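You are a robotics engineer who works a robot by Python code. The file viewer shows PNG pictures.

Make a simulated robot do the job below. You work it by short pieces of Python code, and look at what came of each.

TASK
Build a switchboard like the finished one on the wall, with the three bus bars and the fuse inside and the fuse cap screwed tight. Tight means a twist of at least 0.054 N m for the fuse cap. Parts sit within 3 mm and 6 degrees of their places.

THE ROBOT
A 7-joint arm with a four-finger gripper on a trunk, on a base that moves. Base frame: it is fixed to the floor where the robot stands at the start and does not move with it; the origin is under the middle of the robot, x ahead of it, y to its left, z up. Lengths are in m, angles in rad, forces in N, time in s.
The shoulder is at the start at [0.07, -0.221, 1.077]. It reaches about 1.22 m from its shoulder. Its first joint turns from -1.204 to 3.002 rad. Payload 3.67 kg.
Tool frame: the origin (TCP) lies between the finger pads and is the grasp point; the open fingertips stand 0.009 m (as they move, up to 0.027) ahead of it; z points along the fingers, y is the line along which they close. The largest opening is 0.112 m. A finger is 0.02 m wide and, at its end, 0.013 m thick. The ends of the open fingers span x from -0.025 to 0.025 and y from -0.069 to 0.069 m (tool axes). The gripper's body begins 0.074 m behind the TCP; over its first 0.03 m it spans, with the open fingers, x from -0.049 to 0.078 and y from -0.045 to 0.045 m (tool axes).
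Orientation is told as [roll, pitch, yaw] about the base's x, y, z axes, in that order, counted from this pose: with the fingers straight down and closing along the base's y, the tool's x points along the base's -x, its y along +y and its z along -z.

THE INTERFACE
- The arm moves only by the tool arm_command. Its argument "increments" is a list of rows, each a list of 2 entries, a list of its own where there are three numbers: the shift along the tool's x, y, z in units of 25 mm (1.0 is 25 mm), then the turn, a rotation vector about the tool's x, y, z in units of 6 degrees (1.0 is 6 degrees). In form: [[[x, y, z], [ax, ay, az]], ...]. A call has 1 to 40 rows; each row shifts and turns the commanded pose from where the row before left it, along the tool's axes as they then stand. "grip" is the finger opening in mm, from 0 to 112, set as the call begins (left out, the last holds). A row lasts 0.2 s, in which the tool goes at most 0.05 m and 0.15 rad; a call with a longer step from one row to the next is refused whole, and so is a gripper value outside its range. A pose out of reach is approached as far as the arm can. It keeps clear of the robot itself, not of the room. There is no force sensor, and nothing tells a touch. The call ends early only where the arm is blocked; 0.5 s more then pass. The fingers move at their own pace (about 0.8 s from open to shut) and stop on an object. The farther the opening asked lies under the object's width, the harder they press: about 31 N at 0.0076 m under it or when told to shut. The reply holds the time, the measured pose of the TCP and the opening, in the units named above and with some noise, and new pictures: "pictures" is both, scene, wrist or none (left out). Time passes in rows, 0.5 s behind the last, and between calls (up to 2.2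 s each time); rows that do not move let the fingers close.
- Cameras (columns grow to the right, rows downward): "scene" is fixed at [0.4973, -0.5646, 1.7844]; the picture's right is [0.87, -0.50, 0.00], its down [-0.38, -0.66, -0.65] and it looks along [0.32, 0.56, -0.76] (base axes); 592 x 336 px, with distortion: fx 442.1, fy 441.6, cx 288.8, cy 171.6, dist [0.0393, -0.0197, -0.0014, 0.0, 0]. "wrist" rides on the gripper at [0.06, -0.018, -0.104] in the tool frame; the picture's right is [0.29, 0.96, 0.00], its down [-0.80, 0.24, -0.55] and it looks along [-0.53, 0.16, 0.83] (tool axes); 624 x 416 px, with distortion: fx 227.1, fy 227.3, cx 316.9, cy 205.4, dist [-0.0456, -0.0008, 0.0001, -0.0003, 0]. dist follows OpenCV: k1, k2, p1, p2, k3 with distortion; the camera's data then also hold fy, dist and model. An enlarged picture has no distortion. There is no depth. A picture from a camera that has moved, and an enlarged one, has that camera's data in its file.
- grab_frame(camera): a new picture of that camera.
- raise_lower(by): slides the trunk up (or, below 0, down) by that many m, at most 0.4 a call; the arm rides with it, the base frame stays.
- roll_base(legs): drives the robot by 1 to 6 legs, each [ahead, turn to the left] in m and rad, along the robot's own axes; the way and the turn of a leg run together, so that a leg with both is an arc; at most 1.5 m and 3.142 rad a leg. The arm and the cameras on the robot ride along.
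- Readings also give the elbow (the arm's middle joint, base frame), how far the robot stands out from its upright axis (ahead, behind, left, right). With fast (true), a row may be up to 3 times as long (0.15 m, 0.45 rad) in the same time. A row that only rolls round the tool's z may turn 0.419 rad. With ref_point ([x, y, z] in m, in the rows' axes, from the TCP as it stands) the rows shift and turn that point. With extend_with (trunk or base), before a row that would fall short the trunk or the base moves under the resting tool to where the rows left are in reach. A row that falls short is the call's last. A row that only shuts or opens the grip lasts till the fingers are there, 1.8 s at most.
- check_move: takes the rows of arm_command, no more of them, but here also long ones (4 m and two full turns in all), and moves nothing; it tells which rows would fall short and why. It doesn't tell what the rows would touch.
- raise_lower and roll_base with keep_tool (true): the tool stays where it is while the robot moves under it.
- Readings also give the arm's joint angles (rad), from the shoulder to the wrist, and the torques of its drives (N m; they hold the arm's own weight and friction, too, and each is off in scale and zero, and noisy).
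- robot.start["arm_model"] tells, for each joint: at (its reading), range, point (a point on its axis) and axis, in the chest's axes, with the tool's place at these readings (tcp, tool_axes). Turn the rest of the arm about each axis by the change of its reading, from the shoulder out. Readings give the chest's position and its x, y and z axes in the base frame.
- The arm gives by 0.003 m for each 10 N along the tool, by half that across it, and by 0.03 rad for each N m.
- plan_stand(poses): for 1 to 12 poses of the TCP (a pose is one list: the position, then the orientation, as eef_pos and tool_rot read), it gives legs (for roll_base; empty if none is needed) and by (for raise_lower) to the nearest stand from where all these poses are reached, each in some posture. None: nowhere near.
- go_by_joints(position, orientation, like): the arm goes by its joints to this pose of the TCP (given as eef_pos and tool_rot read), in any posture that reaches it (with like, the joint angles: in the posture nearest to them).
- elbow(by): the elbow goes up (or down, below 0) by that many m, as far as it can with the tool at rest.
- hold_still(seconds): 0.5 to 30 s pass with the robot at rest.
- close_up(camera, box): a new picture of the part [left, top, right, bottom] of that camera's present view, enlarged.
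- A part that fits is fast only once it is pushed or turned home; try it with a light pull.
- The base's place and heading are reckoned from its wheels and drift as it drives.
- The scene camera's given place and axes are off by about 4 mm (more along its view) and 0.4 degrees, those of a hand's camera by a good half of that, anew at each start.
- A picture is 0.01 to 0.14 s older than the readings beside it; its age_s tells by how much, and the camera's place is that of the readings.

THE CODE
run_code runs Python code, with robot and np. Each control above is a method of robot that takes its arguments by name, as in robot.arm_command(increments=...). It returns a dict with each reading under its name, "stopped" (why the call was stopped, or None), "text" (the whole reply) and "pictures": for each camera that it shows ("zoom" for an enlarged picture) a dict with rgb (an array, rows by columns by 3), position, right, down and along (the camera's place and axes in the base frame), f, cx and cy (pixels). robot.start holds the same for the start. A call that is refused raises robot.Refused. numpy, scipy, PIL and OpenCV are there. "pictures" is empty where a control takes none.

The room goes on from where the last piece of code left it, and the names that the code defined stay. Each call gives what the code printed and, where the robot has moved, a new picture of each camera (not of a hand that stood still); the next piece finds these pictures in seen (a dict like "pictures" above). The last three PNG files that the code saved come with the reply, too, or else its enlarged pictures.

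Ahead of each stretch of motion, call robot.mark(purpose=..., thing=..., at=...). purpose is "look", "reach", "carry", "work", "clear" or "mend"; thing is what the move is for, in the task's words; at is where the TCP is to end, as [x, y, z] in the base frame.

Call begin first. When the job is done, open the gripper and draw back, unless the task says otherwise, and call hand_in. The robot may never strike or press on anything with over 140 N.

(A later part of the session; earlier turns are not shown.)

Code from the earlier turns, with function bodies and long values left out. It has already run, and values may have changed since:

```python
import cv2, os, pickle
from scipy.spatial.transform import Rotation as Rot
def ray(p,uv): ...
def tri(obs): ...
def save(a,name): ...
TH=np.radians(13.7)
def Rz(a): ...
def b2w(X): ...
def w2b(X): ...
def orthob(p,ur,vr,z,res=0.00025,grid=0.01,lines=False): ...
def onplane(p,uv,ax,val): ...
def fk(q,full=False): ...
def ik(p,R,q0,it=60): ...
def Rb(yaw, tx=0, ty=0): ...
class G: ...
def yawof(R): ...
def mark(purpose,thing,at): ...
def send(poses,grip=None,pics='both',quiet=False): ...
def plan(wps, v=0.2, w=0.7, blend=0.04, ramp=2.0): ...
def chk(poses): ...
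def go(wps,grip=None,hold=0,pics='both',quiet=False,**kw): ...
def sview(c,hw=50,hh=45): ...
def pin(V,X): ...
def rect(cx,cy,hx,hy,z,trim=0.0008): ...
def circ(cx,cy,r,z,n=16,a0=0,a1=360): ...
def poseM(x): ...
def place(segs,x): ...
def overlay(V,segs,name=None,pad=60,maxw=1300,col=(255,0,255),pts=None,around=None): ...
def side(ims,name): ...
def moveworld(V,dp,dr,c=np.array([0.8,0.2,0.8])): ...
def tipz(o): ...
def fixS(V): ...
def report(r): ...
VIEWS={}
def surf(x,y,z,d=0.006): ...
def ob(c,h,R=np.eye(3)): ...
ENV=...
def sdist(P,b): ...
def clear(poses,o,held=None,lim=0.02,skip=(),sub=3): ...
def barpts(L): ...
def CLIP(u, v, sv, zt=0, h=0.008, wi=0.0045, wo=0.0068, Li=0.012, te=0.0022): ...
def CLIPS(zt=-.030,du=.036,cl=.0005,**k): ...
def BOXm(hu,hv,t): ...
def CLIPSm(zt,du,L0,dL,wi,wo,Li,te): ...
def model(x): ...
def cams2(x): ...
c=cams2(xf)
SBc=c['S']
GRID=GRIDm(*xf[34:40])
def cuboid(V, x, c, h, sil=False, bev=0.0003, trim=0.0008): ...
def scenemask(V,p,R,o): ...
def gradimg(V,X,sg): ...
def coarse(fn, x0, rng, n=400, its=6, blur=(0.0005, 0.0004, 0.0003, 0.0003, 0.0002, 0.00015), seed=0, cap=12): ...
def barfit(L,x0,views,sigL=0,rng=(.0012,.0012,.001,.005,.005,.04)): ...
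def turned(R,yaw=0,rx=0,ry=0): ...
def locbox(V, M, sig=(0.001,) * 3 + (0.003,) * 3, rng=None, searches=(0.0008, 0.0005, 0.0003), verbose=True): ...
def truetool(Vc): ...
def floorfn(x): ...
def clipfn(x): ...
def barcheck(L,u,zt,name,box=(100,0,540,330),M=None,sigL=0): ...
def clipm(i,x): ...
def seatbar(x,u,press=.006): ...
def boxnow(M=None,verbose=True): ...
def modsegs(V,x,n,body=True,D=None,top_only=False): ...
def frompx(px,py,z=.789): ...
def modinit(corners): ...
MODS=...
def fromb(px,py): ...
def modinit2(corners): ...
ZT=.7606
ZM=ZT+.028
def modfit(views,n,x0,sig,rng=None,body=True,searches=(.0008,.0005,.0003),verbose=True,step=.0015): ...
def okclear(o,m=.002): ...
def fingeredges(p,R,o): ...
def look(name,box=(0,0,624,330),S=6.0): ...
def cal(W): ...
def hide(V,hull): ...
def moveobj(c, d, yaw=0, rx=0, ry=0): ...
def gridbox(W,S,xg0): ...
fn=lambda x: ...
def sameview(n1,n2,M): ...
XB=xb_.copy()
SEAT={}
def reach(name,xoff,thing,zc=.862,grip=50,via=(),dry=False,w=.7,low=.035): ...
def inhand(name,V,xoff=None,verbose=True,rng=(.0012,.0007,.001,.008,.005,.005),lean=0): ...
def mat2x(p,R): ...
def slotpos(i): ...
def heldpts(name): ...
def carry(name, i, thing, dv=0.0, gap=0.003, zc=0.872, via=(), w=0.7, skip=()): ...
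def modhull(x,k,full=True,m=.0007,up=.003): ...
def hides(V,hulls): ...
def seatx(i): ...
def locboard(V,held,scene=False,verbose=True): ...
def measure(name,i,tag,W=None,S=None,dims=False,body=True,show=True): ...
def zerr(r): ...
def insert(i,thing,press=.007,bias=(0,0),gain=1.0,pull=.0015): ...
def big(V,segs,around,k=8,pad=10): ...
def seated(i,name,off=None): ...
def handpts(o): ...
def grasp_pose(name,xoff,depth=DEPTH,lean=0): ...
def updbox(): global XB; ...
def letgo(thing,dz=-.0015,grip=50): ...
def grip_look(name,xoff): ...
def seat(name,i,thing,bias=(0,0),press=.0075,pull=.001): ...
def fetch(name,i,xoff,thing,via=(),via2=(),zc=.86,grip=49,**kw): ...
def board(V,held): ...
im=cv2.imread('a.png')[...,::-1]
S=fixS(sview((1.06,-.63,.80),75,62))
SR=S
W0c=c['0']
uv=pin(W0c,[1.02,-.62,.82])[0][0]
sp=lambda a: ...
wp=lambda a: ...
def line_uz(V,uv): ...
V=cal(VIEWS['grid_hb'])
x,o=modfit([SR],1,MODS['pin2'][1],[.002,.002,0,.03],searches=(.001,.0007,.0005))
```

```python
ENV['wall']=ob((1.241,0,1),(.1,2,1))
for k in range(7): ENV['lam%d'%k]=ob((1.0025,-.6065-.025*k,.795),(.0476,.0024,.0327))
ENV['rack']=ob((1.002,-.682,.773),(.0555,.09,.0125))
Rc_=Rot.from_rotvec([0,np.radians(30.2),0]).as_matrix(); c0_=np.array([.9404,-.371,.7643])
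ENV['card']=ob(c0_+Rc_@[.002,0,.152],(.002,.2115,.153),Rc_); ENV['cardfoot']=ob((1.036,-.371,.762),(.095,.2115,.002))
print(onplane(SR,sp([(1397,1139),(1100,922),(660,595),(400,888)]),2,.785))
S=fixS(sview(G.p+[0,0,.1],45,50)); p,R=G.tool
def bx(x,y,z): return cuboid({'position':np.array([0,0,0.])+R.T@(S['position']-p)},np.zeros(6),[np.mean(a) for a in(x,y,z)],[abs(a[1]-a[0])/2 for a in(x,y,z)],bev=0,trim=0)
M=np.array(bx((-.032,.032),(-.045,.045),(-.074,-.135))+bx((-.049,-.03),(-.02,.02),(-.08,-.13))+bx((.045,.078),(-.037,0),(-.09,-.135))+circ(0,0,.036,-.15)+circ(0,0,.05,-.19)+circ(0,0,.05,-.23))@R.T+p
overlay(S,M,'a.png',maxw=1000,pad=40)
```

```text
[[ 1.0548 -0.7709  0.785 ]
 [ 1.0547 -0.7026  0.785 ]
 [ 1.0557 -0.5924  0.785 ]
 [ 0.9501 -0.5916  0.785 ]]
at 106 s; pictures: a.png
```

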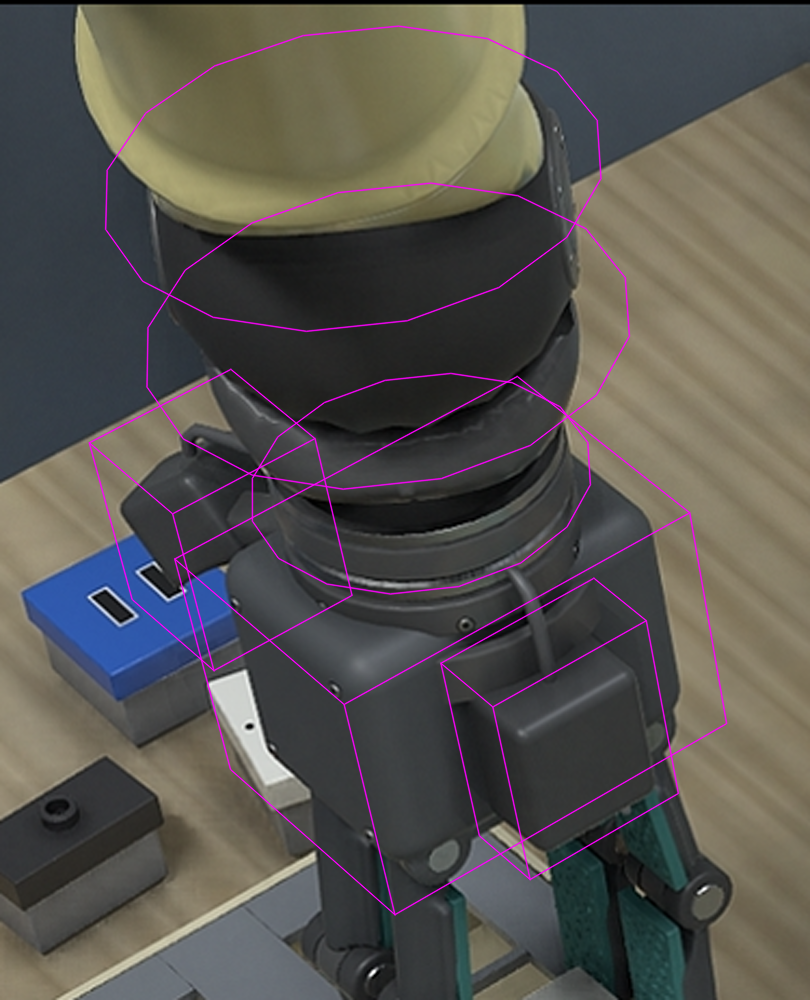

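```python
def handpts(o):
    t=tipz(o); P=[surf((-.028,.028),(-.043,.043),(-.074,-.135)),surf((-.049,-.028),(-.018,.018),(-.08,-.13)),surf((.045,.078),(-.035,-.002),(-.09,-.13))]
    a=np.linspace(0,2*np.pi,32,endpoint=False)
    for z in np.arange(-.135,-.28,-.012): r=.036 if z>-.165 else .046; P.append(np.c_[r*np.cos(a),r*np.sin(a),np.full(32,z)])
    b=np.linspace(0,2*np.pi,14,endpoint=False)
    for sy in(1,-1):
        for sx in(1,-1):
            P.append(surf((sx*.005,sx*.025),(sy*o/2,sy*(o/2+.0135)),(t+.0018,t-.04),.003))
            for s in np.linspace(0,1,5):
                y=(o/2+.0135)*(1-s)+.0292*s; z=(t-.0465)*(1-s)-.0746*s
                P.append(np.array([(x,sy*y+.009*np.cos(q),z+.009*np.sin(q)) for x in sx*np.linspace(.004,.026,7) for q in b]))
    return np.concatenate(P)
xm=MODS['pin2'][1]; keys=['wall','card','rack','table']+['lam%d'%k for k in range(6)]
def pin2pose(yawrel,ly,xoff,lx=0,depth=.0085):
    # xoff: where the module's centre line meets the tool's x; depth: lowest finger corner (real tip) under the module's top
    Rg=Rb(np.degrees(xm[3])+yawrel,lx,ly); t=tipz(.044)+.0018
    xs=np.array([-.025,-.005,.005,.025]); low=(np.c_[xs,0*xs,0*xs+t]@Rg.T)[:,2].min()
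    p=np.r_[xm[:2],0]-(Rg@[xoff,0,t-.004])*[1,1,0]; p[2]=ZM-depth-low; return p,Rg
res=[]
for yawrel,o in((-90,.049),(90,.049),(0,.028),(180,.028)):
    H=handpts(o)
    for ly in range(-30,31,5):
        for lx in(-6,0,6):
            for xoff in(-.015,-.008,0,.008,.012,.016):
                p,Rg=pin2pose(yawrel,ly,xoff,lx); P=H@Rg.T+p; d={k:sdist(P,ENV[k]).min() for k in keys}; k=min(d,key=d.get)
                res.append((round(d[k]*1000,1),yawrel,ly,lx,xoff,k,round(d['wall']*1000,1),round(d['card']*1000,1)))
for yr in(-90,90,0,180):
    for lxs in((0,),(-6,6)):
        print(yr,lxs); [print('  ',r) for r in sorted([r for r in res if r[1]==yr and r[3] in lxs],reverse=True)[:5]]
save(np.zeros((8,8,3)),'a.png')
```

```text
-90 (0,)
   (np.float64(-1.2), -90, -15, 0, 0.016, 'rack', np.float64(-0.1), np.float64(-1.1))
   (np.float64(-1.4), -90, -10, 0, 0.016, 'rack', np.float64(-0.5), np.float64(0.4))
   (np.float64(-2.0), -90, -30, 0, 0.016, 'lam2', np.float64(2.4), np.float64(-2.0))
   (np.float64(-2.2), -90, -20, 0, 0.016, 'lam2', np.float64(0.5), np.float64(-1.6))
   (np.float64(-2.2), -90, -25, 0, 0.016, 'lam2', np.float64(1.3), np.float64(-2.0))
-90 (-6, 6)
   (np.float64(-1.3), -90, -15, 6, 0.016, 'card', np.float64(-0.5), np.float64(-1.3))
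   (np.float64(-1.7), -90, -5, -6, 0.016, 'rack', np.float64(-0.5), np.float64(26.1))
   (np.float64(-1.8), -90, -5, 6, 0.008, 'rack', np.float64(-0.6), np.float64(-1.6))
   (np.float64(-1.8), -90, -10, 6, 0.012, 'card', np.float64(0.2), np.float64(-1.8))
   (np.float64(-1.8), -90, -10, -6, 0.016, 'rack', np.float64(-0.2), np.float64(18.1))
90 (0,)
   (np.float64(-2.3), 90, 30, 0, -0.015, 'lam2', np.float64(3.1), np.float64(-1.8))
   (np.float64(-2.3), 90, 25, 0, -0.015, 'lam2', np.float64(2.1), np.float64(-1.8))
   (np.float64(-4.5), 90, 20, 0, -0.015, 'wall', np.float64(-4.5), np.float64(-1.9))
   (np.float64(-4.7), 90, 30, 0, -0.008, 'rack', np.float64(8.0), np.float64(-1.9))
   (np.float64(-5.1), 90, 30, 0, 0.016, 'rack', np.float64(24.7), np.float64(-1.9))
90 (-6, 6)
   (np.float64(-2.2), 90, 30, 6, -0.015, 'lam2', np.float64(4.3), np.float64(-1.9))
   (np.float64(-2.2), 90, 30, -6, -0.015, 'lam2', np.float64(2.2), np.float64(-1.9))
   (np.float64(-2.3), 90, 25, 6, -0.015, 'lam2', np.float64(3.0), np.float64(-1.8))
   (np.float64(-2.4), 90, 30, -6, -0.008, 'lam2', np.float64(7.3), np.float64(-1.8))
   (np.float64(-2.4), 90, 25, -6, -0.008, 'lam2', np.float64(1.8), np.float64(-1.9))
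0 (0,)
   (np.float64(-0.8), 0, -5, 0, 0.016, 'lam1', np.float64(-0.5), np.float64(14.6))
   (np.float64(-0.8), 0, -30, 0, 0.012, 'lam2', np.float64(12.6), np.float64(48.0))
   (np.float64(-1.0), 0, -10, 0, 0.016, 'lam1', np.float64(4.9), np.float64(21.1))
   (np.float64(-1.0), 0, -15, 0, 0.012, 'rack', np.float64(10.7), np.float64(31.7))
   (np.float64(-1.2), 0, -10, 0, 0.012, 'rack', np.float64(7.3), np.float64(23.6))
0 (-6, 6)
   (np.float64(1.3), 0, -20, -6, 0.016, 'lam1', np.float64(6.7), np.float64(47.0))
   (np.float64(1.2), 0, -15, -6, 0.016, 'rack', np.float64(1.7), np.float64(41.6))
   (np.float64(1.2), 0, -25, -6, 0.016, 'lam1', np.float64(8.7), np.float64(51.2))
   (np.float64(0.2), 0, -30, -6, 0.016, 'lam2', np.float64(9.2), np.float64(55.0))
   (np.float64(-0.0), 0, -30, -6, 0.012, 'rack', np.float64(11.5), np.float64(56.5))
180 (0,)
   (np.float64(-0.9), 180, 30, 0, -0.015, 'lam1', np.float64(11.0), np.float64(28.2))
   (np.float64(-0.9), 180, 25, 0, -0.015, 'lam1', np.float64(10.3), np.float64(22.1))
   (np.float64(-0.9), 180, 20, 0, -0.015, 'lam1', np.float64(9.7), np.float64(17.7))
   (np.float64(-1.0), 180, 15, 0, -0.015, 'lam1', np.float64(9.0), np.float64(21.5))
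   (np.float64(-1.2), 180, 10, 0, -0.015, 'lam1', np.float64(5.5), np.float64(21.7))
180 (-6, 6)
   (np.float64(0.9), 180, 25, 6, -0.015, 'rack', np.float64(9.3), np.float64(37.3))
   (np.float64(0.7), 180, 20, 6, -0.015, 'rack', np.float64(7.3), np.float64(33.6))
   (np.float64(0.6), 180, 15, 6, -0.015, 'rack', np.float64(2.3), np.float64(36.1))
   (np.float64(0.2), 180, 30, 6, -0.015, 'lam2', np.float64(9.8), np.float64(42.1))
   (np.float64(-1.1), 180, 5, -6, -0.015, 'lam1', np.float64(7.8), np.float64(1.7))
at 106 s; pictures: a.png
```

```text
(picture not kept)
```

```python
def skewpose(mis,ly,xoff,xm_,depth=.0086):
    Rg=Rb(np.degrees(xm_[3])-90+mis,0,ly); t=tipz(.049)+.0018
    xs=np.array([-.025,.025]); low=(np.c_[xs,0*xs,0*xs+t]@Rg.T)[:,2].min()
    p=np.r_[xm_[:2],0]-(Rg@[xoff,0,t-.004])*[1,1,0]; p[2]=xm_[2]-depth-low; return p,Rg
res=[]; seatk=['seat%d'%i for i in SEAT]
for mis in(14,18,22,26,30,34,38):
    a=np.radians(mis); w=2*(.02212*np.cos(a)+.0109*np.sin(a)); xc_=abs(.02212*np.sin(a)-.0109*np.cos(a)); H=handpts(w+.007); H2=handpts(w+.004)
    for ly in(0,-4,-8,-12,-16,-20):
        for xoff in(.008,.010,.012,.014,.016,.018):
            if xoff-xc_<.0075 or xoff+xc_>.0225: continue
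            p,Rg=skewpose(mis,ly,xoff,xm); P=H@Rg.T+p; d={k:sdist(P,ENV[k]).min() for k in keys}; k=min(d,key=d.get)
            ds=[]
            for flip in(0,np.pi):
                p2,R2=skewpose(mis,ly,xoff,np.r_[slotpos(9)-[0,0,.0004],XB[3]+flip]); P2=H2@R2.T+p2; ds.append(round(float(min(sdist(P2,ENV[k_]).min() for k_ in seatk))*1000,1))
            ov=8.6-1.8-(25-(xoff-xc_)*1000)*np.sin(np.radians(-ly))
            res.append((round(float(d[k])*1000,1),mis,ly,xoff,k,'wall',round(float(d['wall'])*1000,1),'card',round(float(d['card'])*1000,1),'box',ds,'overlap',round(float(ov),1)))
for r in sorted(res,reverse=True)[:22]: print(r)
save(np.zeros((8,8,3)),'a.png')
```

```text
(13.6, 38, -12, 0.014, 'card', 'wall', 14.7, 'card', 13.6, 'box', [-1.4, 6.7], 'overlap', 3.5)
(12.8, 38, -12, 0.016, 'wall', 'wall', 12.8, 'card', 13.5, 'box', [-1.4, 8.6], 'overlap', 3.9)
(12.3, 38, -16, 0.016, 'lam0', 'wall', 13.8, 'card', 16.1, 'box', [-0.1, 8.3], 'overlap', 2.9)
(11.7, 34, -12, 0.014, 'card', 'wall', 14.3, 'card', 11.7, 'box', [-1.3, 4.4], 'overlap', 3.8)
(11.4, 34, -12, 0.016, 'card', 'wall', 12.3, 'card', 11.4, 'box', [-1.3, 6.0], 'overlap', 4.2)
(11.2, 34, -16, 0.016, 'lam3', 'wall', 12.8, 'card', 12.8, 'box', [0.0, 5.8], 'overlap', 3.4)
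(10.9, 34, -12, 0.012, 'lam3', 'wall', 16.3, 'card', 12.3, 'box', [-0.9, 3.0], 'overlap', 3.4)
(10.9, 34, -16, 0.018, 'wall', 'wall', 10.9, 'card', 12.9, 'box', [0.0, 7.6], 'overlap', 4.0)
(10.4, 38, -16, 0.014, 'lam0', 'wall', 15.8, 'card', 16.2, 'box', [0.6, 6.4], 'overlap', 2.4)
(10.4, 34, -12, 0.018, 'wall', 'wall', 10.4, 'card', 11.2, 'box', [-2.0, 7.9], 'overlap', 4.7)
(9.7, 30, -12, 0.016, 'card', 'wall', 9.7, 'card', 9.7, 'box', [-1.7, 4.2], 'overlap', 4.6)
(9.5, 34, -20, 0.018, 'lam3', 'wall', 11.6, 'card', 12.6, 'box', [2.0, 7.3], 'overlap', 3.3)
(9.5, 30, -12, 0.014, 'card', 'wall', 11.6, 'card', 9.5, 'box', [-1.3, 3.2], 'overlap', 4.2)
(9.4, 34, -16, 0.014, 'lam3', 'wall', 14.8, 'card', 12.7, 'box', [0.0, 4.1], 'overlap', 2.8)
(9.0, 38, -20, 0.016, 'lam0', 'wall', 14.5, 'card', 16.1, 'box', [1.9, 7.9], 'overlap', 2.0)
(8.5, 30, -8, 0.01, 'rack', 'wall', 9.3, 'card', 10.4, 'box', [-2.7, 1.3], 'overlap', 4.5)
(8.4, 34, -8, 0.012, 'wall', 'wall', 8.4, 'card', 11.7, 'box', [-2.8, 3.2], 'overlap', 4.5)
(8.4, 30, -16, 0.016, 'lam3', 'wall', 10.2, 'card', 9.3, 'box', [0.0, 4.0], 'overlap', 3.9)
(8.3, 30, -16, 0.018, 'wall', 'wall', 8.3, 'card', 9.5, 'box', [0.0, 5.3], 'overlap', 4.4)
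(8.1, 30, -12, 0.012, 'lam3', 'wall', 13.6, 'card', 9.6, 'box', [-1.3, 2.3], 'overlap', 3.8)
(7.9, 34, -20, 0.016, 'lam3', 'wall', 13.5, 'card', 12.5, 'box', [2.0, 5.6], 'overlap', 2.6)
(7.8, 30, -12, 0.018, 'wall', 'wall', 7.8, 'card', 9.9, 'box', [-2.0, 5.5], 'overlap', 5.0)
at 106 s; pictures: a.png
```

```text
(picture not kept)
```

```python
ENV['block']=ob((.79,-.464,.793),(.075,.048,.033)); ENV['bobbin']=ob((.772,-.243,.79),(.036,.033,.032),Rz(np.radians(32)))
ENV['ilams']=ob((.868,-.285,.768),(.049,.104,.008)); ENV['screws']=ob((.905,-.68,.783),(.014,.06,.024))
MIS,LY,XO=30,-11.5,.0155
Tp,Rp=skewpose(MIS,LY,XO,xm); Hp=Tp+[0,0,.022]; print(Tp,yawof(Rp))
wps=[(np.r_[G.p[:2],.875],G.R,.15),((.87,-.25,.915),Rb(-40,0,-6),.25),((.95,-.645,.915),Rp,.25),(np.r_[Hp[:2],.885],Rp,.15),(Hp,Rp,.08)]
ps=plan(wps,blend=[.03,.15,.05,.02]); clear(ps,.056,lim=.03); clear([(Tp,Rp)],.056,lim=.02,sub=0); chk(ps)
def armclear(q=None,keys=('card','wall','sample','sboard'),rad=.055):
    r=G.r; Rc=Rz(-TH)@np.array(r['chest axes']).T; c0=w2b(r['chest position']); q=np.array(r['joint angles']) if q is None else q
    pts=fk(q,True)[2]@Rc.T+c0; P=np.linspace(pts[3],pts[5],30); print('elbow',np.round(pts[3],3),'wrist',np.round(pts[5],3),{k:round(float(sdist(P,ENV[k]).min()-rad)*1000) for k in keys})
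r=G.r; Rc=Rz(-TH)@np.array(r['chest axes']).T; c0=w2b(r['chest position']); q=np.array(r['joint angles'])
for p_,R_ in ps: q,e=ik(Rc.T@(p_-c0),Rc.T@R_,q)
print(q,e); armclear(q)
```

```text
[ 1.0962 -0.642   0.8125] [  0.     -11.5     -6.7332]
clearance {'hand:box': (7.4, 0), 'hand:seat4': (26.3, 0), 'hand:seat3': (5.5, 0), 'hand:seat2': (4.7, 0), 'hand:card': (6.8, 22), 'hand:lam0': (25.1, 27), 'hand:lam3': (17.0, 27), 'hand:wall': (10.2, 25), 'hand:lam2': (20.2, 27), 'hand:pin2': (13.7, 27), 'hand:lam4': (27.1, 27), 'hand:rack': (22.8, 27)} of 28
clearance {'hand:wall': (10.2, 0), 'hand:pin2': (3.5, 0), 'hand:lam2': (17.4, 0), 'hand:lam3': (11.5, 0), 'hand:lam4': (18.8, 0), 'hand:rack': (13.8, 0), 'hand:card': (9.8, 0)} of 1
every row is in reach
[ 2.6458  0.934  -0.9301  1.2106  0.0888 -0.7393 -0.5897] 7.096173559711269e-08
elbow [ 0.724 -0.405  1.317] wrist [ 1.052 -0.637  1.052] {'card': 17, 'wall': 34, 'sample': 585, 'sboard': 581}
at 106 s; pictures: scene, wrist
```

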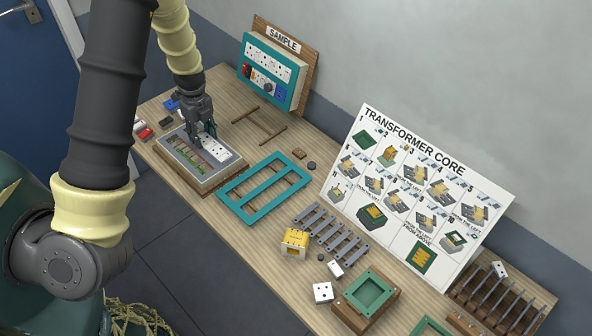

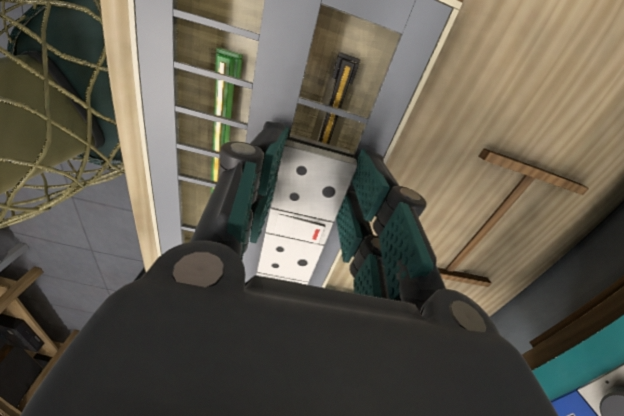

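```python
letgo('socket',dz=-.0012,grip=56)
wps=[(np.r_[G.p[:2],.875],G.R,.15),((.86,-.25,.915),Rb(-40,0,-6),.25),((.93,-.67,.915),Rp,.25),((1.09,-.658,.888),Rp,.15),(Hp,Rp,.07)]
ps=plan(wps,blend=[.03,.15,.06,.02]); o=clear(ps,.056,lim=.02); okclear({k:v for k,v in o.items() if v[1]>0},.008)
mark('reach','two-pin socket',Tp); send(ps); armclear()
W=look('pin2_h0',(100,0,560,310)); S=fixS(sview((1.08,-.63,.90),70,75))
def envedges(V,ks): 
    out=[]
    for k in ks:
        c_,h,R=ENV[k]; out+=list(np.array(cuboid({'position':R.T@(V['position']-c_)},np.zeros(6),(0,0,0),h,bev=0,trim=0))@R.T+c_)
    return np.array(out)
M=np.r_[place(modsegs(W,xm,1),xm),envedges(W,['lam0','lam1','lam2','lam3','lam4'])]
overlay(W,M,'a.png',maxw=1400,pad=150); save(cv2.resize(S['rgb'],None,fx=1.2,fy=1.2),'b.png')
```

```text
clearance {'hand:box': (6.2, 0), 'hand:seat3': (5.5, 0), 'hand:seat2': (4.7, 0), 'hand:wall': (10.2, 29), 'hand:lam3': (17.0, 29), 'hand:card': (10.7, 29), 'hand:pin2': (13.7, 29)} of 30
t 113.6 stop None p [1093.5 -640.5  835.7] err [-2.7  1.5  1.2] rot err [-0.33  0.08 -0.33] open 55.5
  q [ 2.53  0.8  -1.03  1.31  0.42 -0.72 -0.78] tau [ 24.77 -41.99  -3.71 -14.49   0.28   0.18   0.01] chest z 1.0780
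  by cam: err [-2.11  0.37  0.83] rot [-0.31  0.08 -0.35]
elbow [ 0.766 -0.366  1.332] wrist [ 1.05  -0.635  1.052] {'card': 17, 'wall': 36, 'sample': 555, 'sboard': 550}
at 114 s; pictures: scene, wrist, a.png, b.png
```

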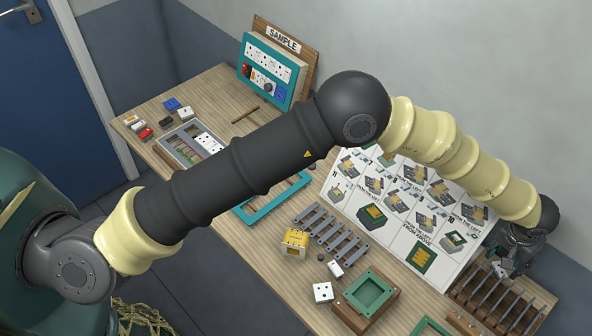

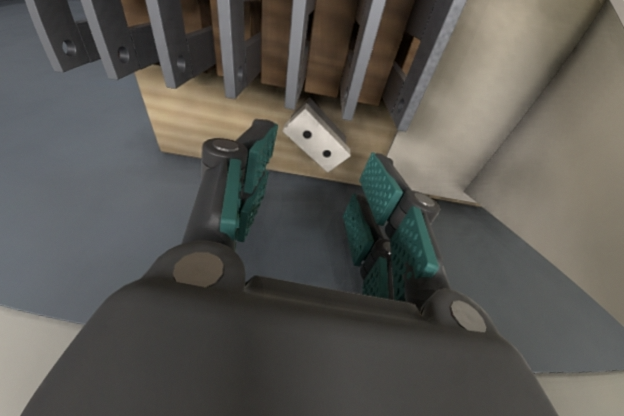

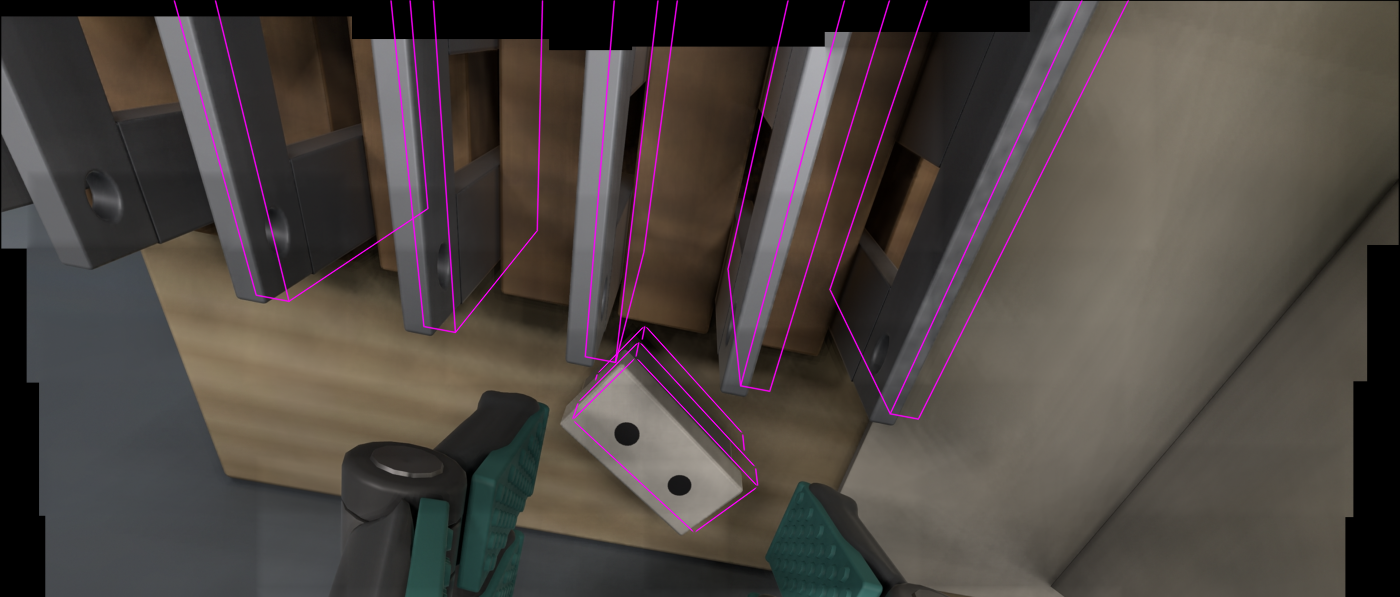

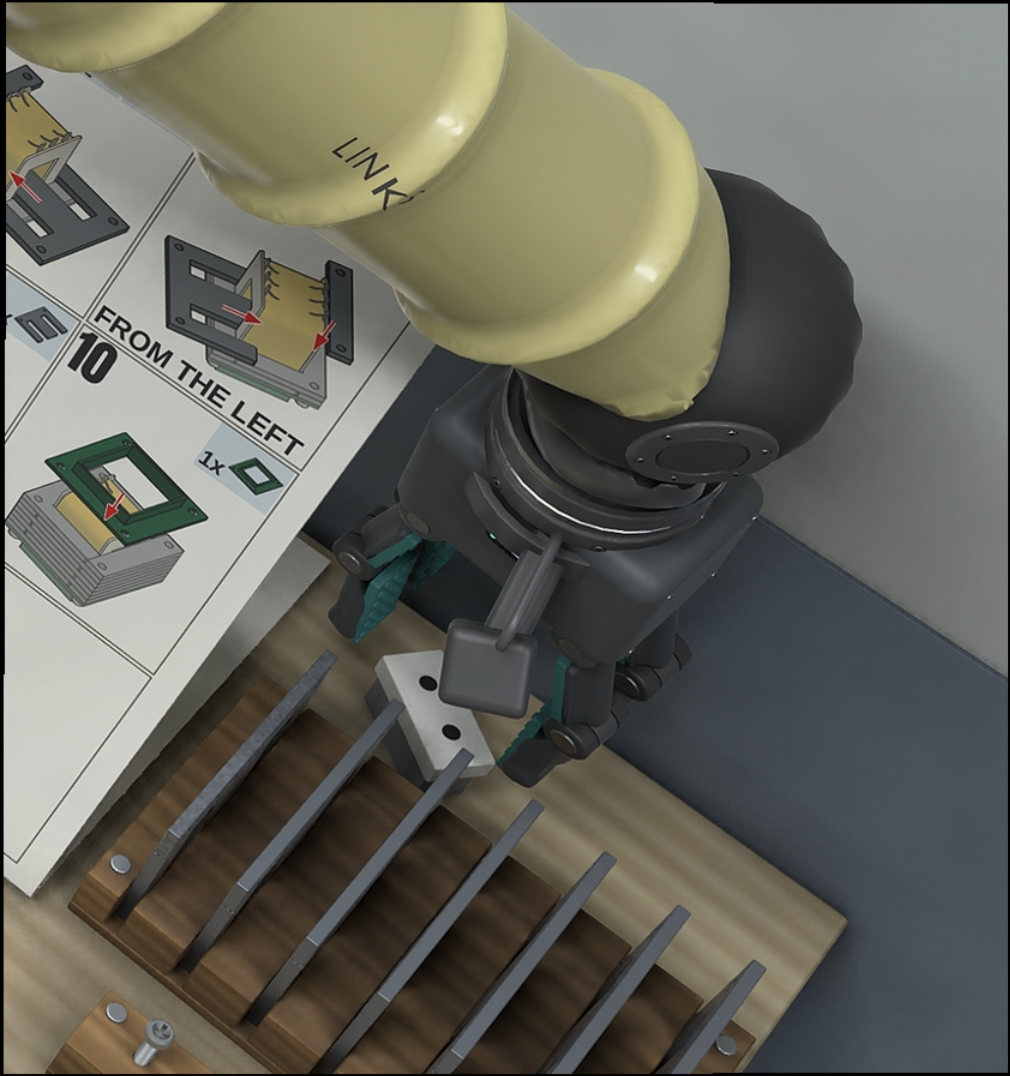

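```python
def lamtops(): return np.array(sum([rect(1.0025,-.6065-.025*k,.0473,.002,.8275) for k in range(6)],[]))
M=np.r_[place(modsegs(W,xm,1,False),xm),lamtops()]
V=moveworld(W,np.array([-.001,.003,0]),np.zeros(3))
Wc=locbox(V,M,rng=(.0012,)*3+(.001,)*3,sig=(.002,)*3+(.002,)*3); p,R=truetool(Wc)
print('tool-cmd',np.round((p-G.p)*1000,2),np.round(np.degrees(Rot.from_matrix(R@G.R.T).as_rotvec()),2))
x,o=modfit([Wc,SR],1,xm,[.002,.002,.001,.02],rng=(.0005,.0005,.0005,.005)); print((x-xm)*1000)
p_,R_=p,R; F=fingeredges(p,R,.0555)
im=orthob(dict(Wc,position=b2w(Wc['position']),right=b2w(Wc['right']),down=b2w(Wc['down']),along=b2w(Wc['along'])),(1.055,1.115),(-.675,-.605),x[2],res=.0001,grid=0)
side([overlay(Wc,M,around=o[0][1],pad=120,maxw=800),im],'a.png')
e=p-G.p; clear([(Tp,R)],.056,lim=.02,sub=0)
```

```text
n [304] med px [0.87]
  cam shift [-0.36  0.13 -0.57] [-0.09 -0.07  0.2 ]
tool-cmd [-4.37  3.18  0.31] [-0.4   0.02 -0.15]
  n [170, 171] med px [0.8, 0.33]
[ 0.9744  0.1177 -1.4085 -1.2513]
clearance {'hand:wall': (10.1, 0), 'hand:pin2': (3.3, 0), 'hand:lam2': (17.3, 0), 'hand:lam3': (11.4, 0), 'hand:lam4': (18.9, 0), 'hand:rack': (13.7, 0), 'hand:card': (8.6, 0)} of 1
at 114 s; pictures: a.png
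```

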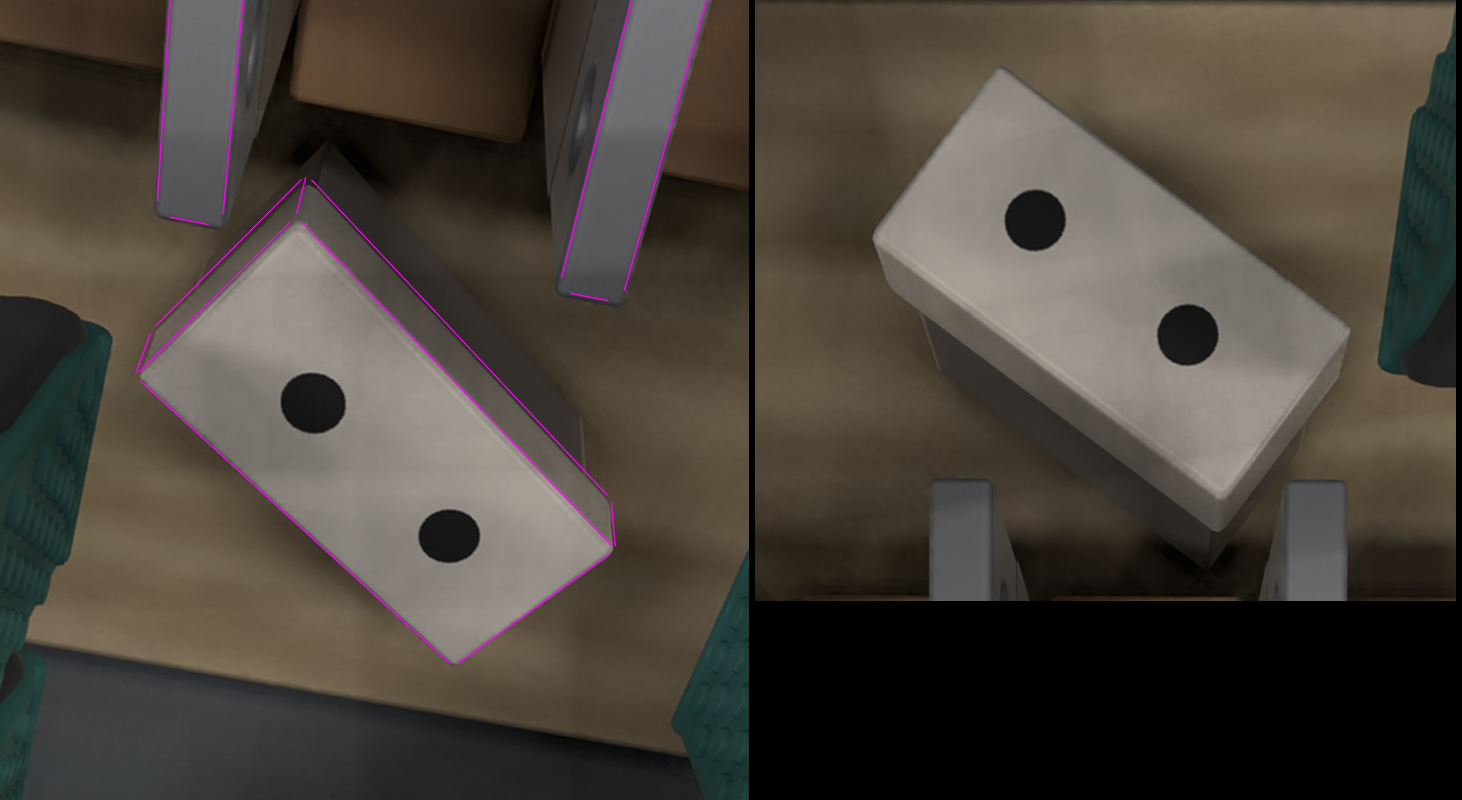

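```python
xw,o=modfit([dict(Wc,mask=None)],1,x,[.002,.002,.002,.02],rng=(.0005,.0005,.0007,.005)); print((xw-xm)*1000)
xm2=(x+xw)/2; assert abs(xw[2]-x[2])<.001
Tp,Rp2=skewpose(MIS,LY,XO,xm2); T=Tp-e; Rn=turned(G.R,np.radians(.2),np.radians(.2))
clear([(Tp,Rp2)],.056,lim=.02,sub=0,skip=('pin2',))
go([(T+[0,0,.012],Rn,.06),(T,Rn,.05)],blend=.006,pics='none')
r=send([(G.p,G.R)],grip=0)
W=look('pin2_g',(200,40,450,290)); p,R=truetool(W)
G.hR=Rp2.T@Rz(xm2[3]); G.hp=Rp2.T@(xm2[:3]-Tp); print(G.hp*1000)
x0=mat2x(p+R@G.hp,R@G.hR)
x,o=modfit([dict(W,mask=None)],1,x0,[.002,.001,.002,.03,.02,.02],rng=(.001,.0007,.001,.015,.01,.01),searches=(.0005,.0003)); print((x-x0)*1000)
pm,Rm=poseM(x); G.hp,G.hR=R.T@(pm-p),R.T@Rm
overlay(*o[0],'a.png',maxw=900,pad=120)
```

```text
n [168] med px [0.88]
[ 1.1136  0.1243 -1.872   3.3769]
clearance {'hand:wall': (9.2, 0), 'hand:table': (19.0, 0), 'hand:lam2': (17.3, 0), 'hand:lam3': (12.0, 0), 'hand:lam4': (19.5, 0), 'hand:rack': (14.4, 0), 'hand:card': (9.7, 0)} of 1
t 115.2 stop None p [1099.  -646.1  810.5] err [-2.7 -1.  -0.1] rot err [-0.21 -0.07 -0.41] open 55.5
  q [ 2.5   0.83 -1.    1.29  0.42 -0.7  -0.78] tau [ 26.59 -42.82  -4.24 -14.06   0.4    0.42  -0.08] chest z 1.0784
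t 117.0 stop None p [1100.  -643.3  811.9] err [-1.6  1.7  1.3] rot err [-0.21 -0.07 -0.41] open 49.7
  q [ 2.5   0.83 -0.99  1.28  0.42 -0.71 -0.78] tau [ 24.79 -41.57  -3.25 -14.29   0.34   0.34  -0.06] chest z 1.0781
  by cam: err [-2.94  0.99  1.68] rot [-0.25  0.11 -0.46]
[14.9445 -0.     21.3611]
  n [170] med px [0.57]
[ -0.3734   0.1331  -0.6012   0.0525  -9.2739 -11.8418]
at 117 s; pictures: scene, wrist, a.png
```

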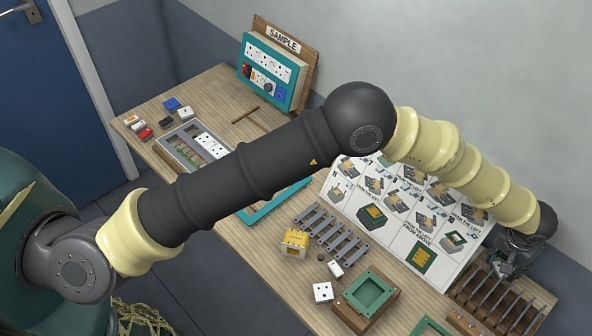

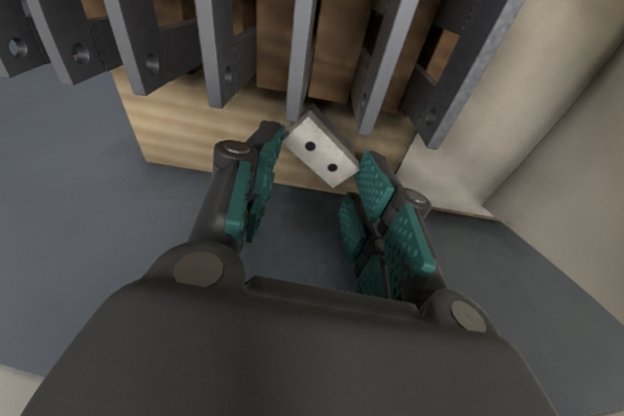

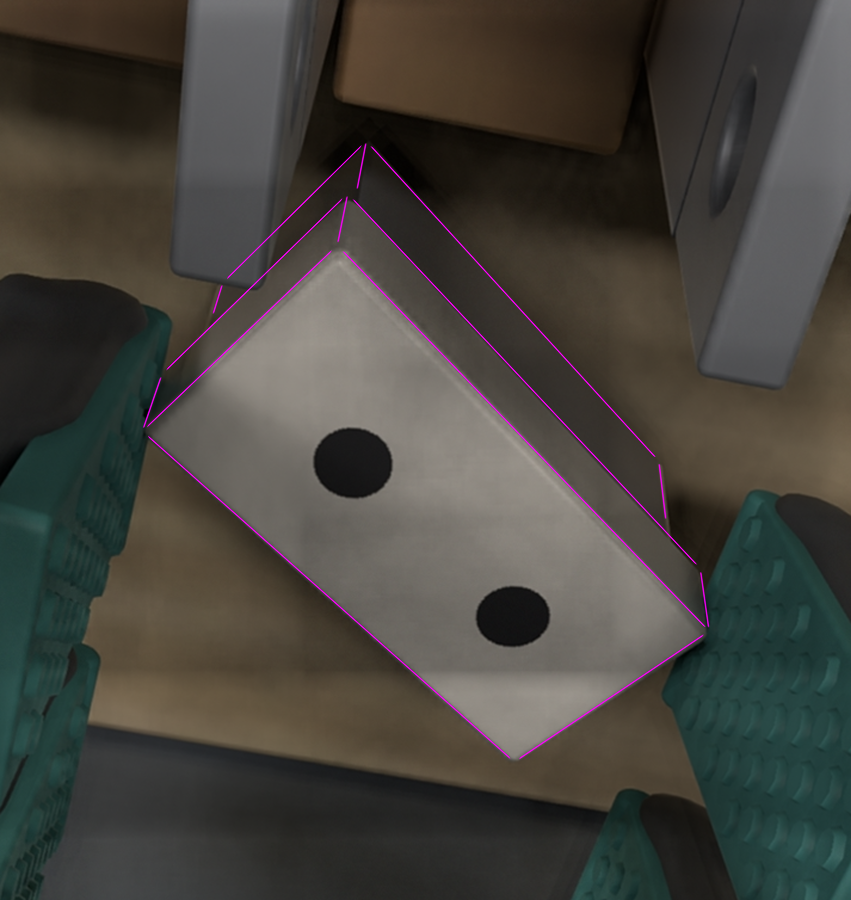

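```python
ENV.pop('pin2',None); e2=e.copy()
G.hR=G.hR@Rz(np.pi); Rn=Rz(XB[3])@G.hR.T; print(yawof(Rn))
OFF=np.array([-.001,.0007,0])
H=slotpos(9)+[0,0,.018+.005]-Rn@G.hp-OFF; R0_=G.R.copy()
true_wps=[(G.p+e2+[0,-.001,.02],R0_,.06),((1.09,-.658,.905),R0_,.1),((.93,-.668,.925),R0_,.15),((.84,-.25,.925),Rb(50,0,-11.5),.25),(np.r_[H[:2],.90],Rn,.2),(H+[0,0,.012],Rn,.1),(H,Rn,.05)]
p_save=G.p.copy(); G.p=G.p+e2; o=clear(plan(true_wps,blend=[.01,.02,.06,.15,.03,0]),.0497,heldpts('pin2'),lim=.015); G.p=p_save; okclear({k:v for k,v in o.items() if v[1]>0},.004)
wps=[(np.array(w[0])-e2*k,)+tuple(w[1:]) for w,k in zip(true_wps,(1,1,1,.5,0,0,0))]
ps=plan(wps,blend=[.01,.02,.06,.15,.03,0]); print(len(ps)); chk(ps)
mark('carry','two-pin socket',H); r=send(ps)
W=look('pin2_h',(60,0,560,310)); p,R=truetool(W); x0=mat2x(p+R@G.hp,R@G.hR)
x,o=modfit([dict(W,mask=None)],1,x0,[.002,.001,.002,.03,.03,.03],rng=(.001,.0007,.001,.015,.015,.015),searches=(.0005,.0003)); print((x-x0)*1000)
S=fixS(sview(slotpos(9),50,42))
side([overlay(W,np.r_[o[0][1],place(GRID,XB)],around=o[0][1],pad=250,maxw=1000),overlay(S,place(modsegs(S,x,1),x),pad=80,maxw=700)],'a.png')
```

```text
[ -0.3276 -10.7004 119.7069]
clearance {'hand:wall': (9.5, 0), 'hand:lam3': (12.1, 0), 'hand:card': (10.4, 0), 'held:table': (-0.7, 0), 'held:lam2': (11.7, 4), 'held:rack': (7.3, 0), 'held:box': (5.0, 35)} of 36
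36
every row is in reach
t 125.4 stop None p [747.3 226.8 860.3] err [ 0.6  1.6 -1.4] rot err [ 0.06  0.15 -0.  ] open 49.7
  q [ 2.62 -0.04  0.08  2.22  0.48 -0.41 -1.88] tau [37.59  1.95  0.04 -8.64  0.36  0.04 -0.09] chest z 1.0772
  by cam: err [ 0.81  0.21 -0.32] rot [ 0.01  0.11 -0.03]
  n [187] med px [0.25]
[  0.1214   0.0328   0.4775  -5.1172 -12.4803   1.1558]
at 125 s; pictures: scene, wrist, a.png
```

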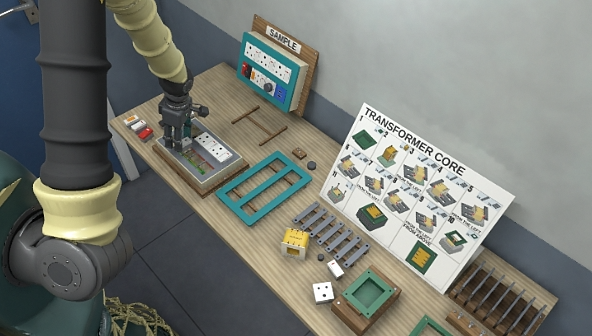

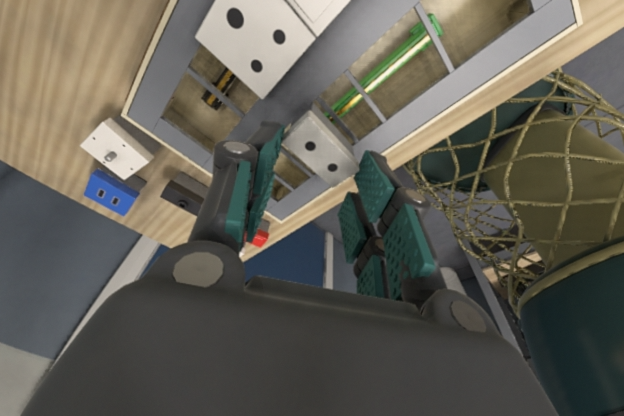

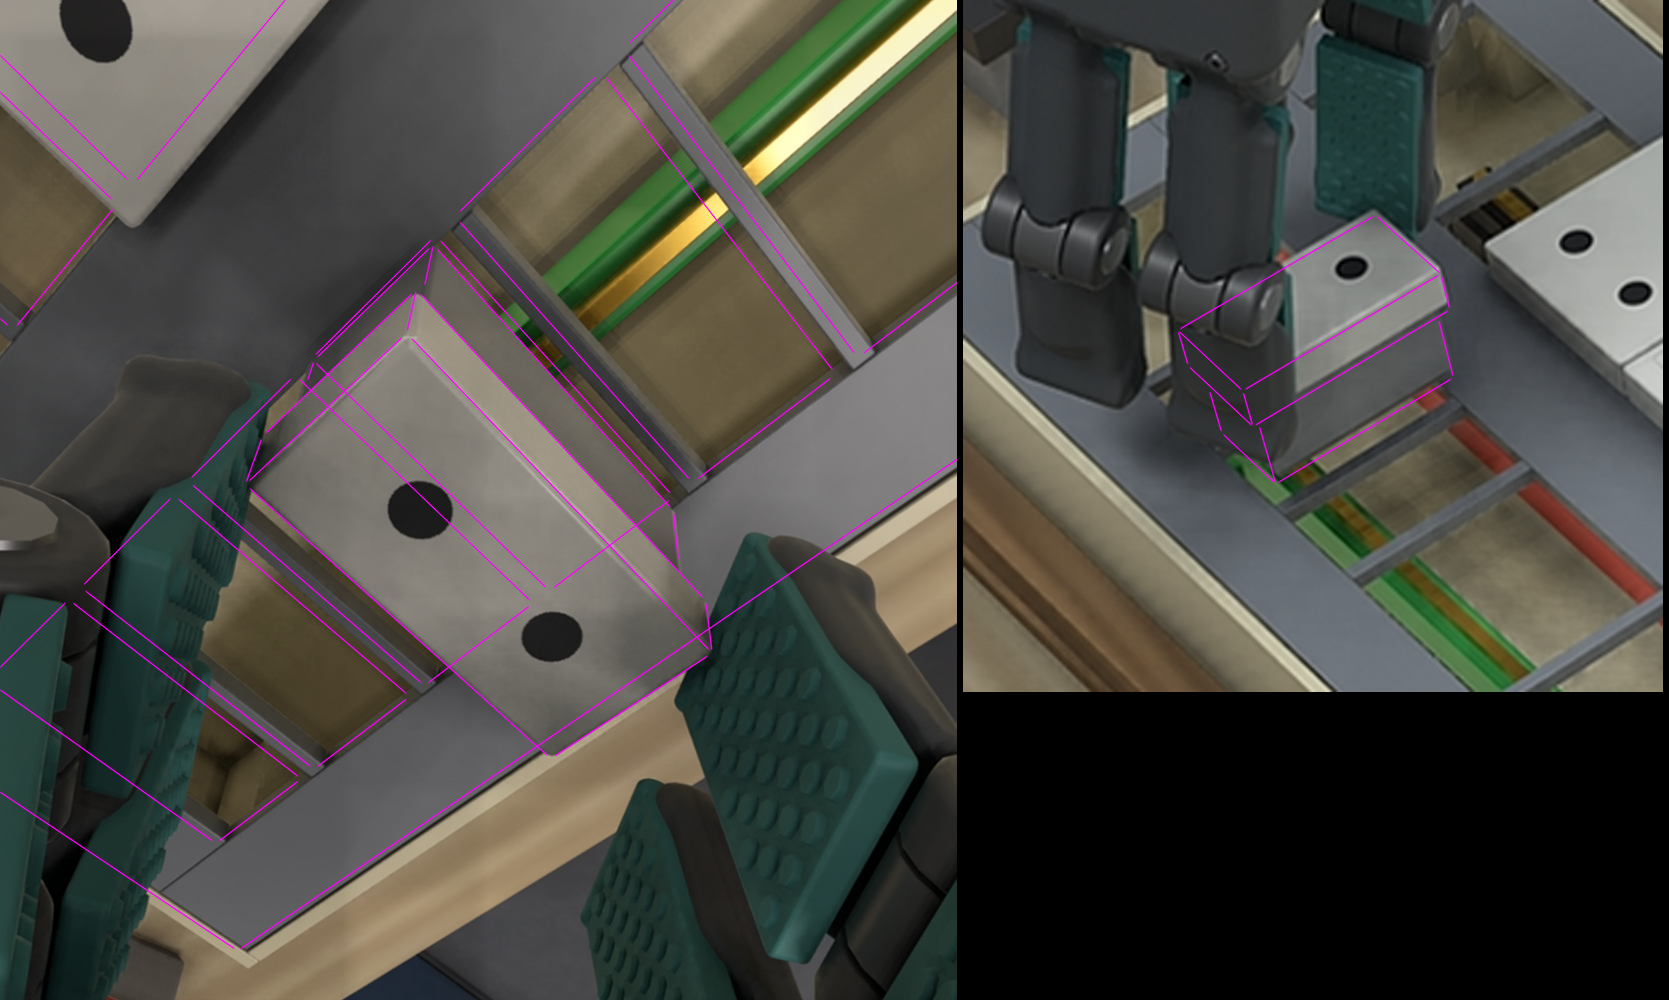

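```python
pm,Rm=poseM(x); G.hp,G.hR=R.T@(pm-p),R.T@Rm
W_=moveworld(W,np.array([-.001,.0012,0]),np.zeros(3))
x=measure('pin2',9,'pin2_h',W=W_,S=S); x=measure('pin2',9,'pin2_h',W=G.Wc,S=S)
pn,Rn=moveobj(G.foot,np.r_[(slotpos(9)-G.foot)[:2],XB[2]-.0184-G.foot[2]],XB[3]-x[3],-x[4],-x[5])
e=G.tool[0]-G.p; clear([(pn+e,Rn)],.054,lim=.01,sub=0)
```

```text
hand cam shift [ 1.71  0.35 -0.46] [0.14 0.08 0.04] n [533, 63] med [0.49, 0.62]
scene cam shift [-0.02  0.15  0.  ] [0.   0.   0.01] n [376, 108] med [0.18, 0.4]
  n [281, 153] med px [0.26, 0.59]
tool-cmd [ 0.69  1.2  -0.74] [0.15 0.19 0.  ] in hand [15.41 -0.04 21.3 ]
top-slot [ 1.76  0.57 22.78] foot [1.64 0.3  4.79] yaw,rx,ry [-0.3  -0.55  0.23]
hand cam shift [ 0.02 -0.02 -0.  ] [ 0.02  0.01 -0.  ] n [534, 63] med [0.52, 0.56]
scene cam shift [-0.02  0.15  0.  ] [0.   0.   0.01] n [376, 108] med [0.18, 0.4]
  n [281, 153] med px [0.26, 0.59]
tool-cmd [ 0.7   1.19 -0.74] [ 0.16  0.2  -0.  ] in hand [15.41 -0.04 21.3 ]
top-slot [ 1.77  0.56 22.79] foot [1.65 0.3  4.79] yaw,rx,ry [-0.3  -0.53  0.24]
clearance {'hand:box': (1.0, 0), 'hand:seat2': (4.2, 0)} of 1
at 125 s; pictures: a.png
```

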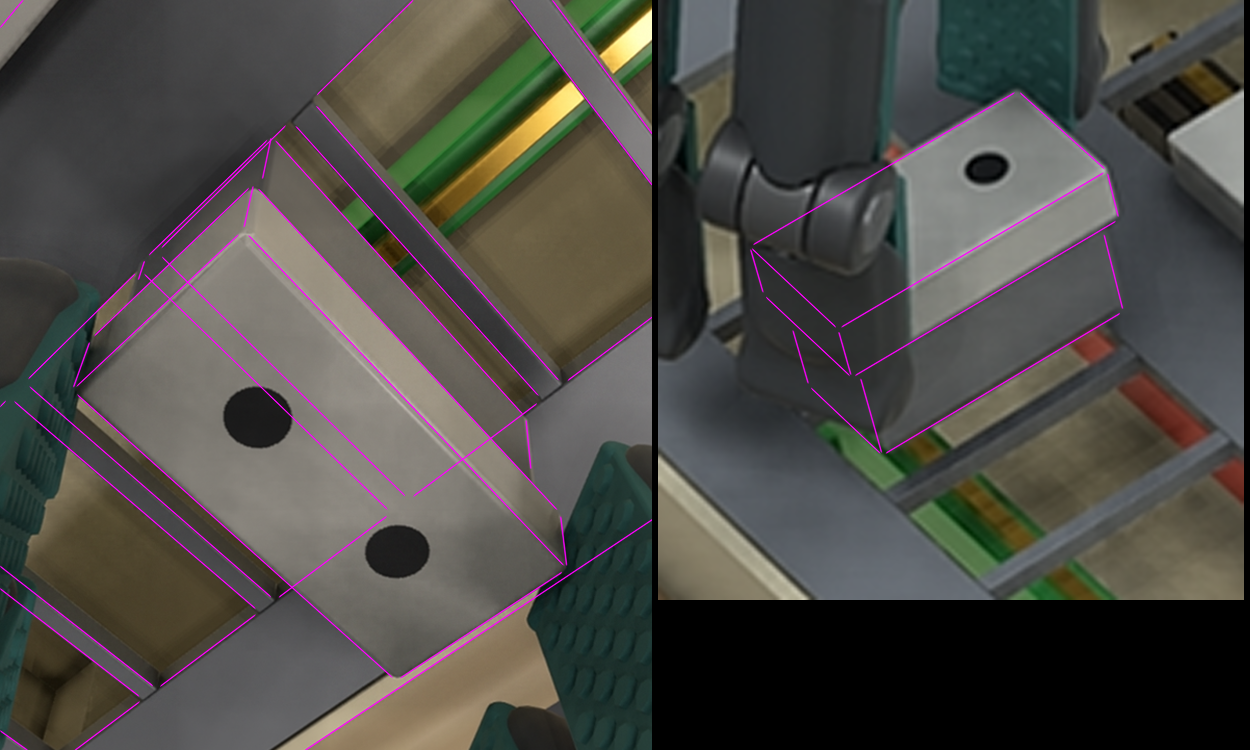

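```python
_look=look
def look(name,box=(0,0,624,330),S=6.0):
    V=_look(name,box,S)
    # start from the commanded place plus the last measured offset: steadier than the reading
    if getattr(G,'useoff',None) is not None:
        p,R=truetool(V); d=G.p+G.useoff-p; d[2]=0; V['position']=V['position']+d*.7
    return V
G.useoff=G.tool[0]-G.p
seat('pin2',9,'two-pin socket',press=.007)
G.useoff=None
```

```text
entry: lag -0.5 mm [38.7  0.5 -0.8 -8.3  0.3  0.  -0. ]
press: lag 6.5 mm [28.6 -0.4 -1.1 -3.6 -0.2  0.8 -0.1]
pull: lag -1.4 mm [40.2  1.8 -0.2 -8.   0.2  0.3 -0. ]
hand cam shift [-0.15  0.42 -0.39] [ 0.17  0.09 -0.01] n [455, 63] med [0.45, 1.08]
scene cam shift [0.34 0.24 0.  ] [0.   0.   0.03] n [337, 108] med [0.13, 0.36]
  n [122, 63] med px [0.13, 0.28]
tool-cmd [ 0.52  1.36 -2.37] [ 0.04  0.25 -0.3 ] in hand [15.51 -0.05 20.97]
top-slot [-0.05  0.22 -0.31] foot [ -0.28  -0.01 -18.31] yaw,rx,ry [-0.38 -0.47  0.47]
height over seat by the hand: -0.21 mm
at 128 s; pictures: scene, wrist, a.png
```

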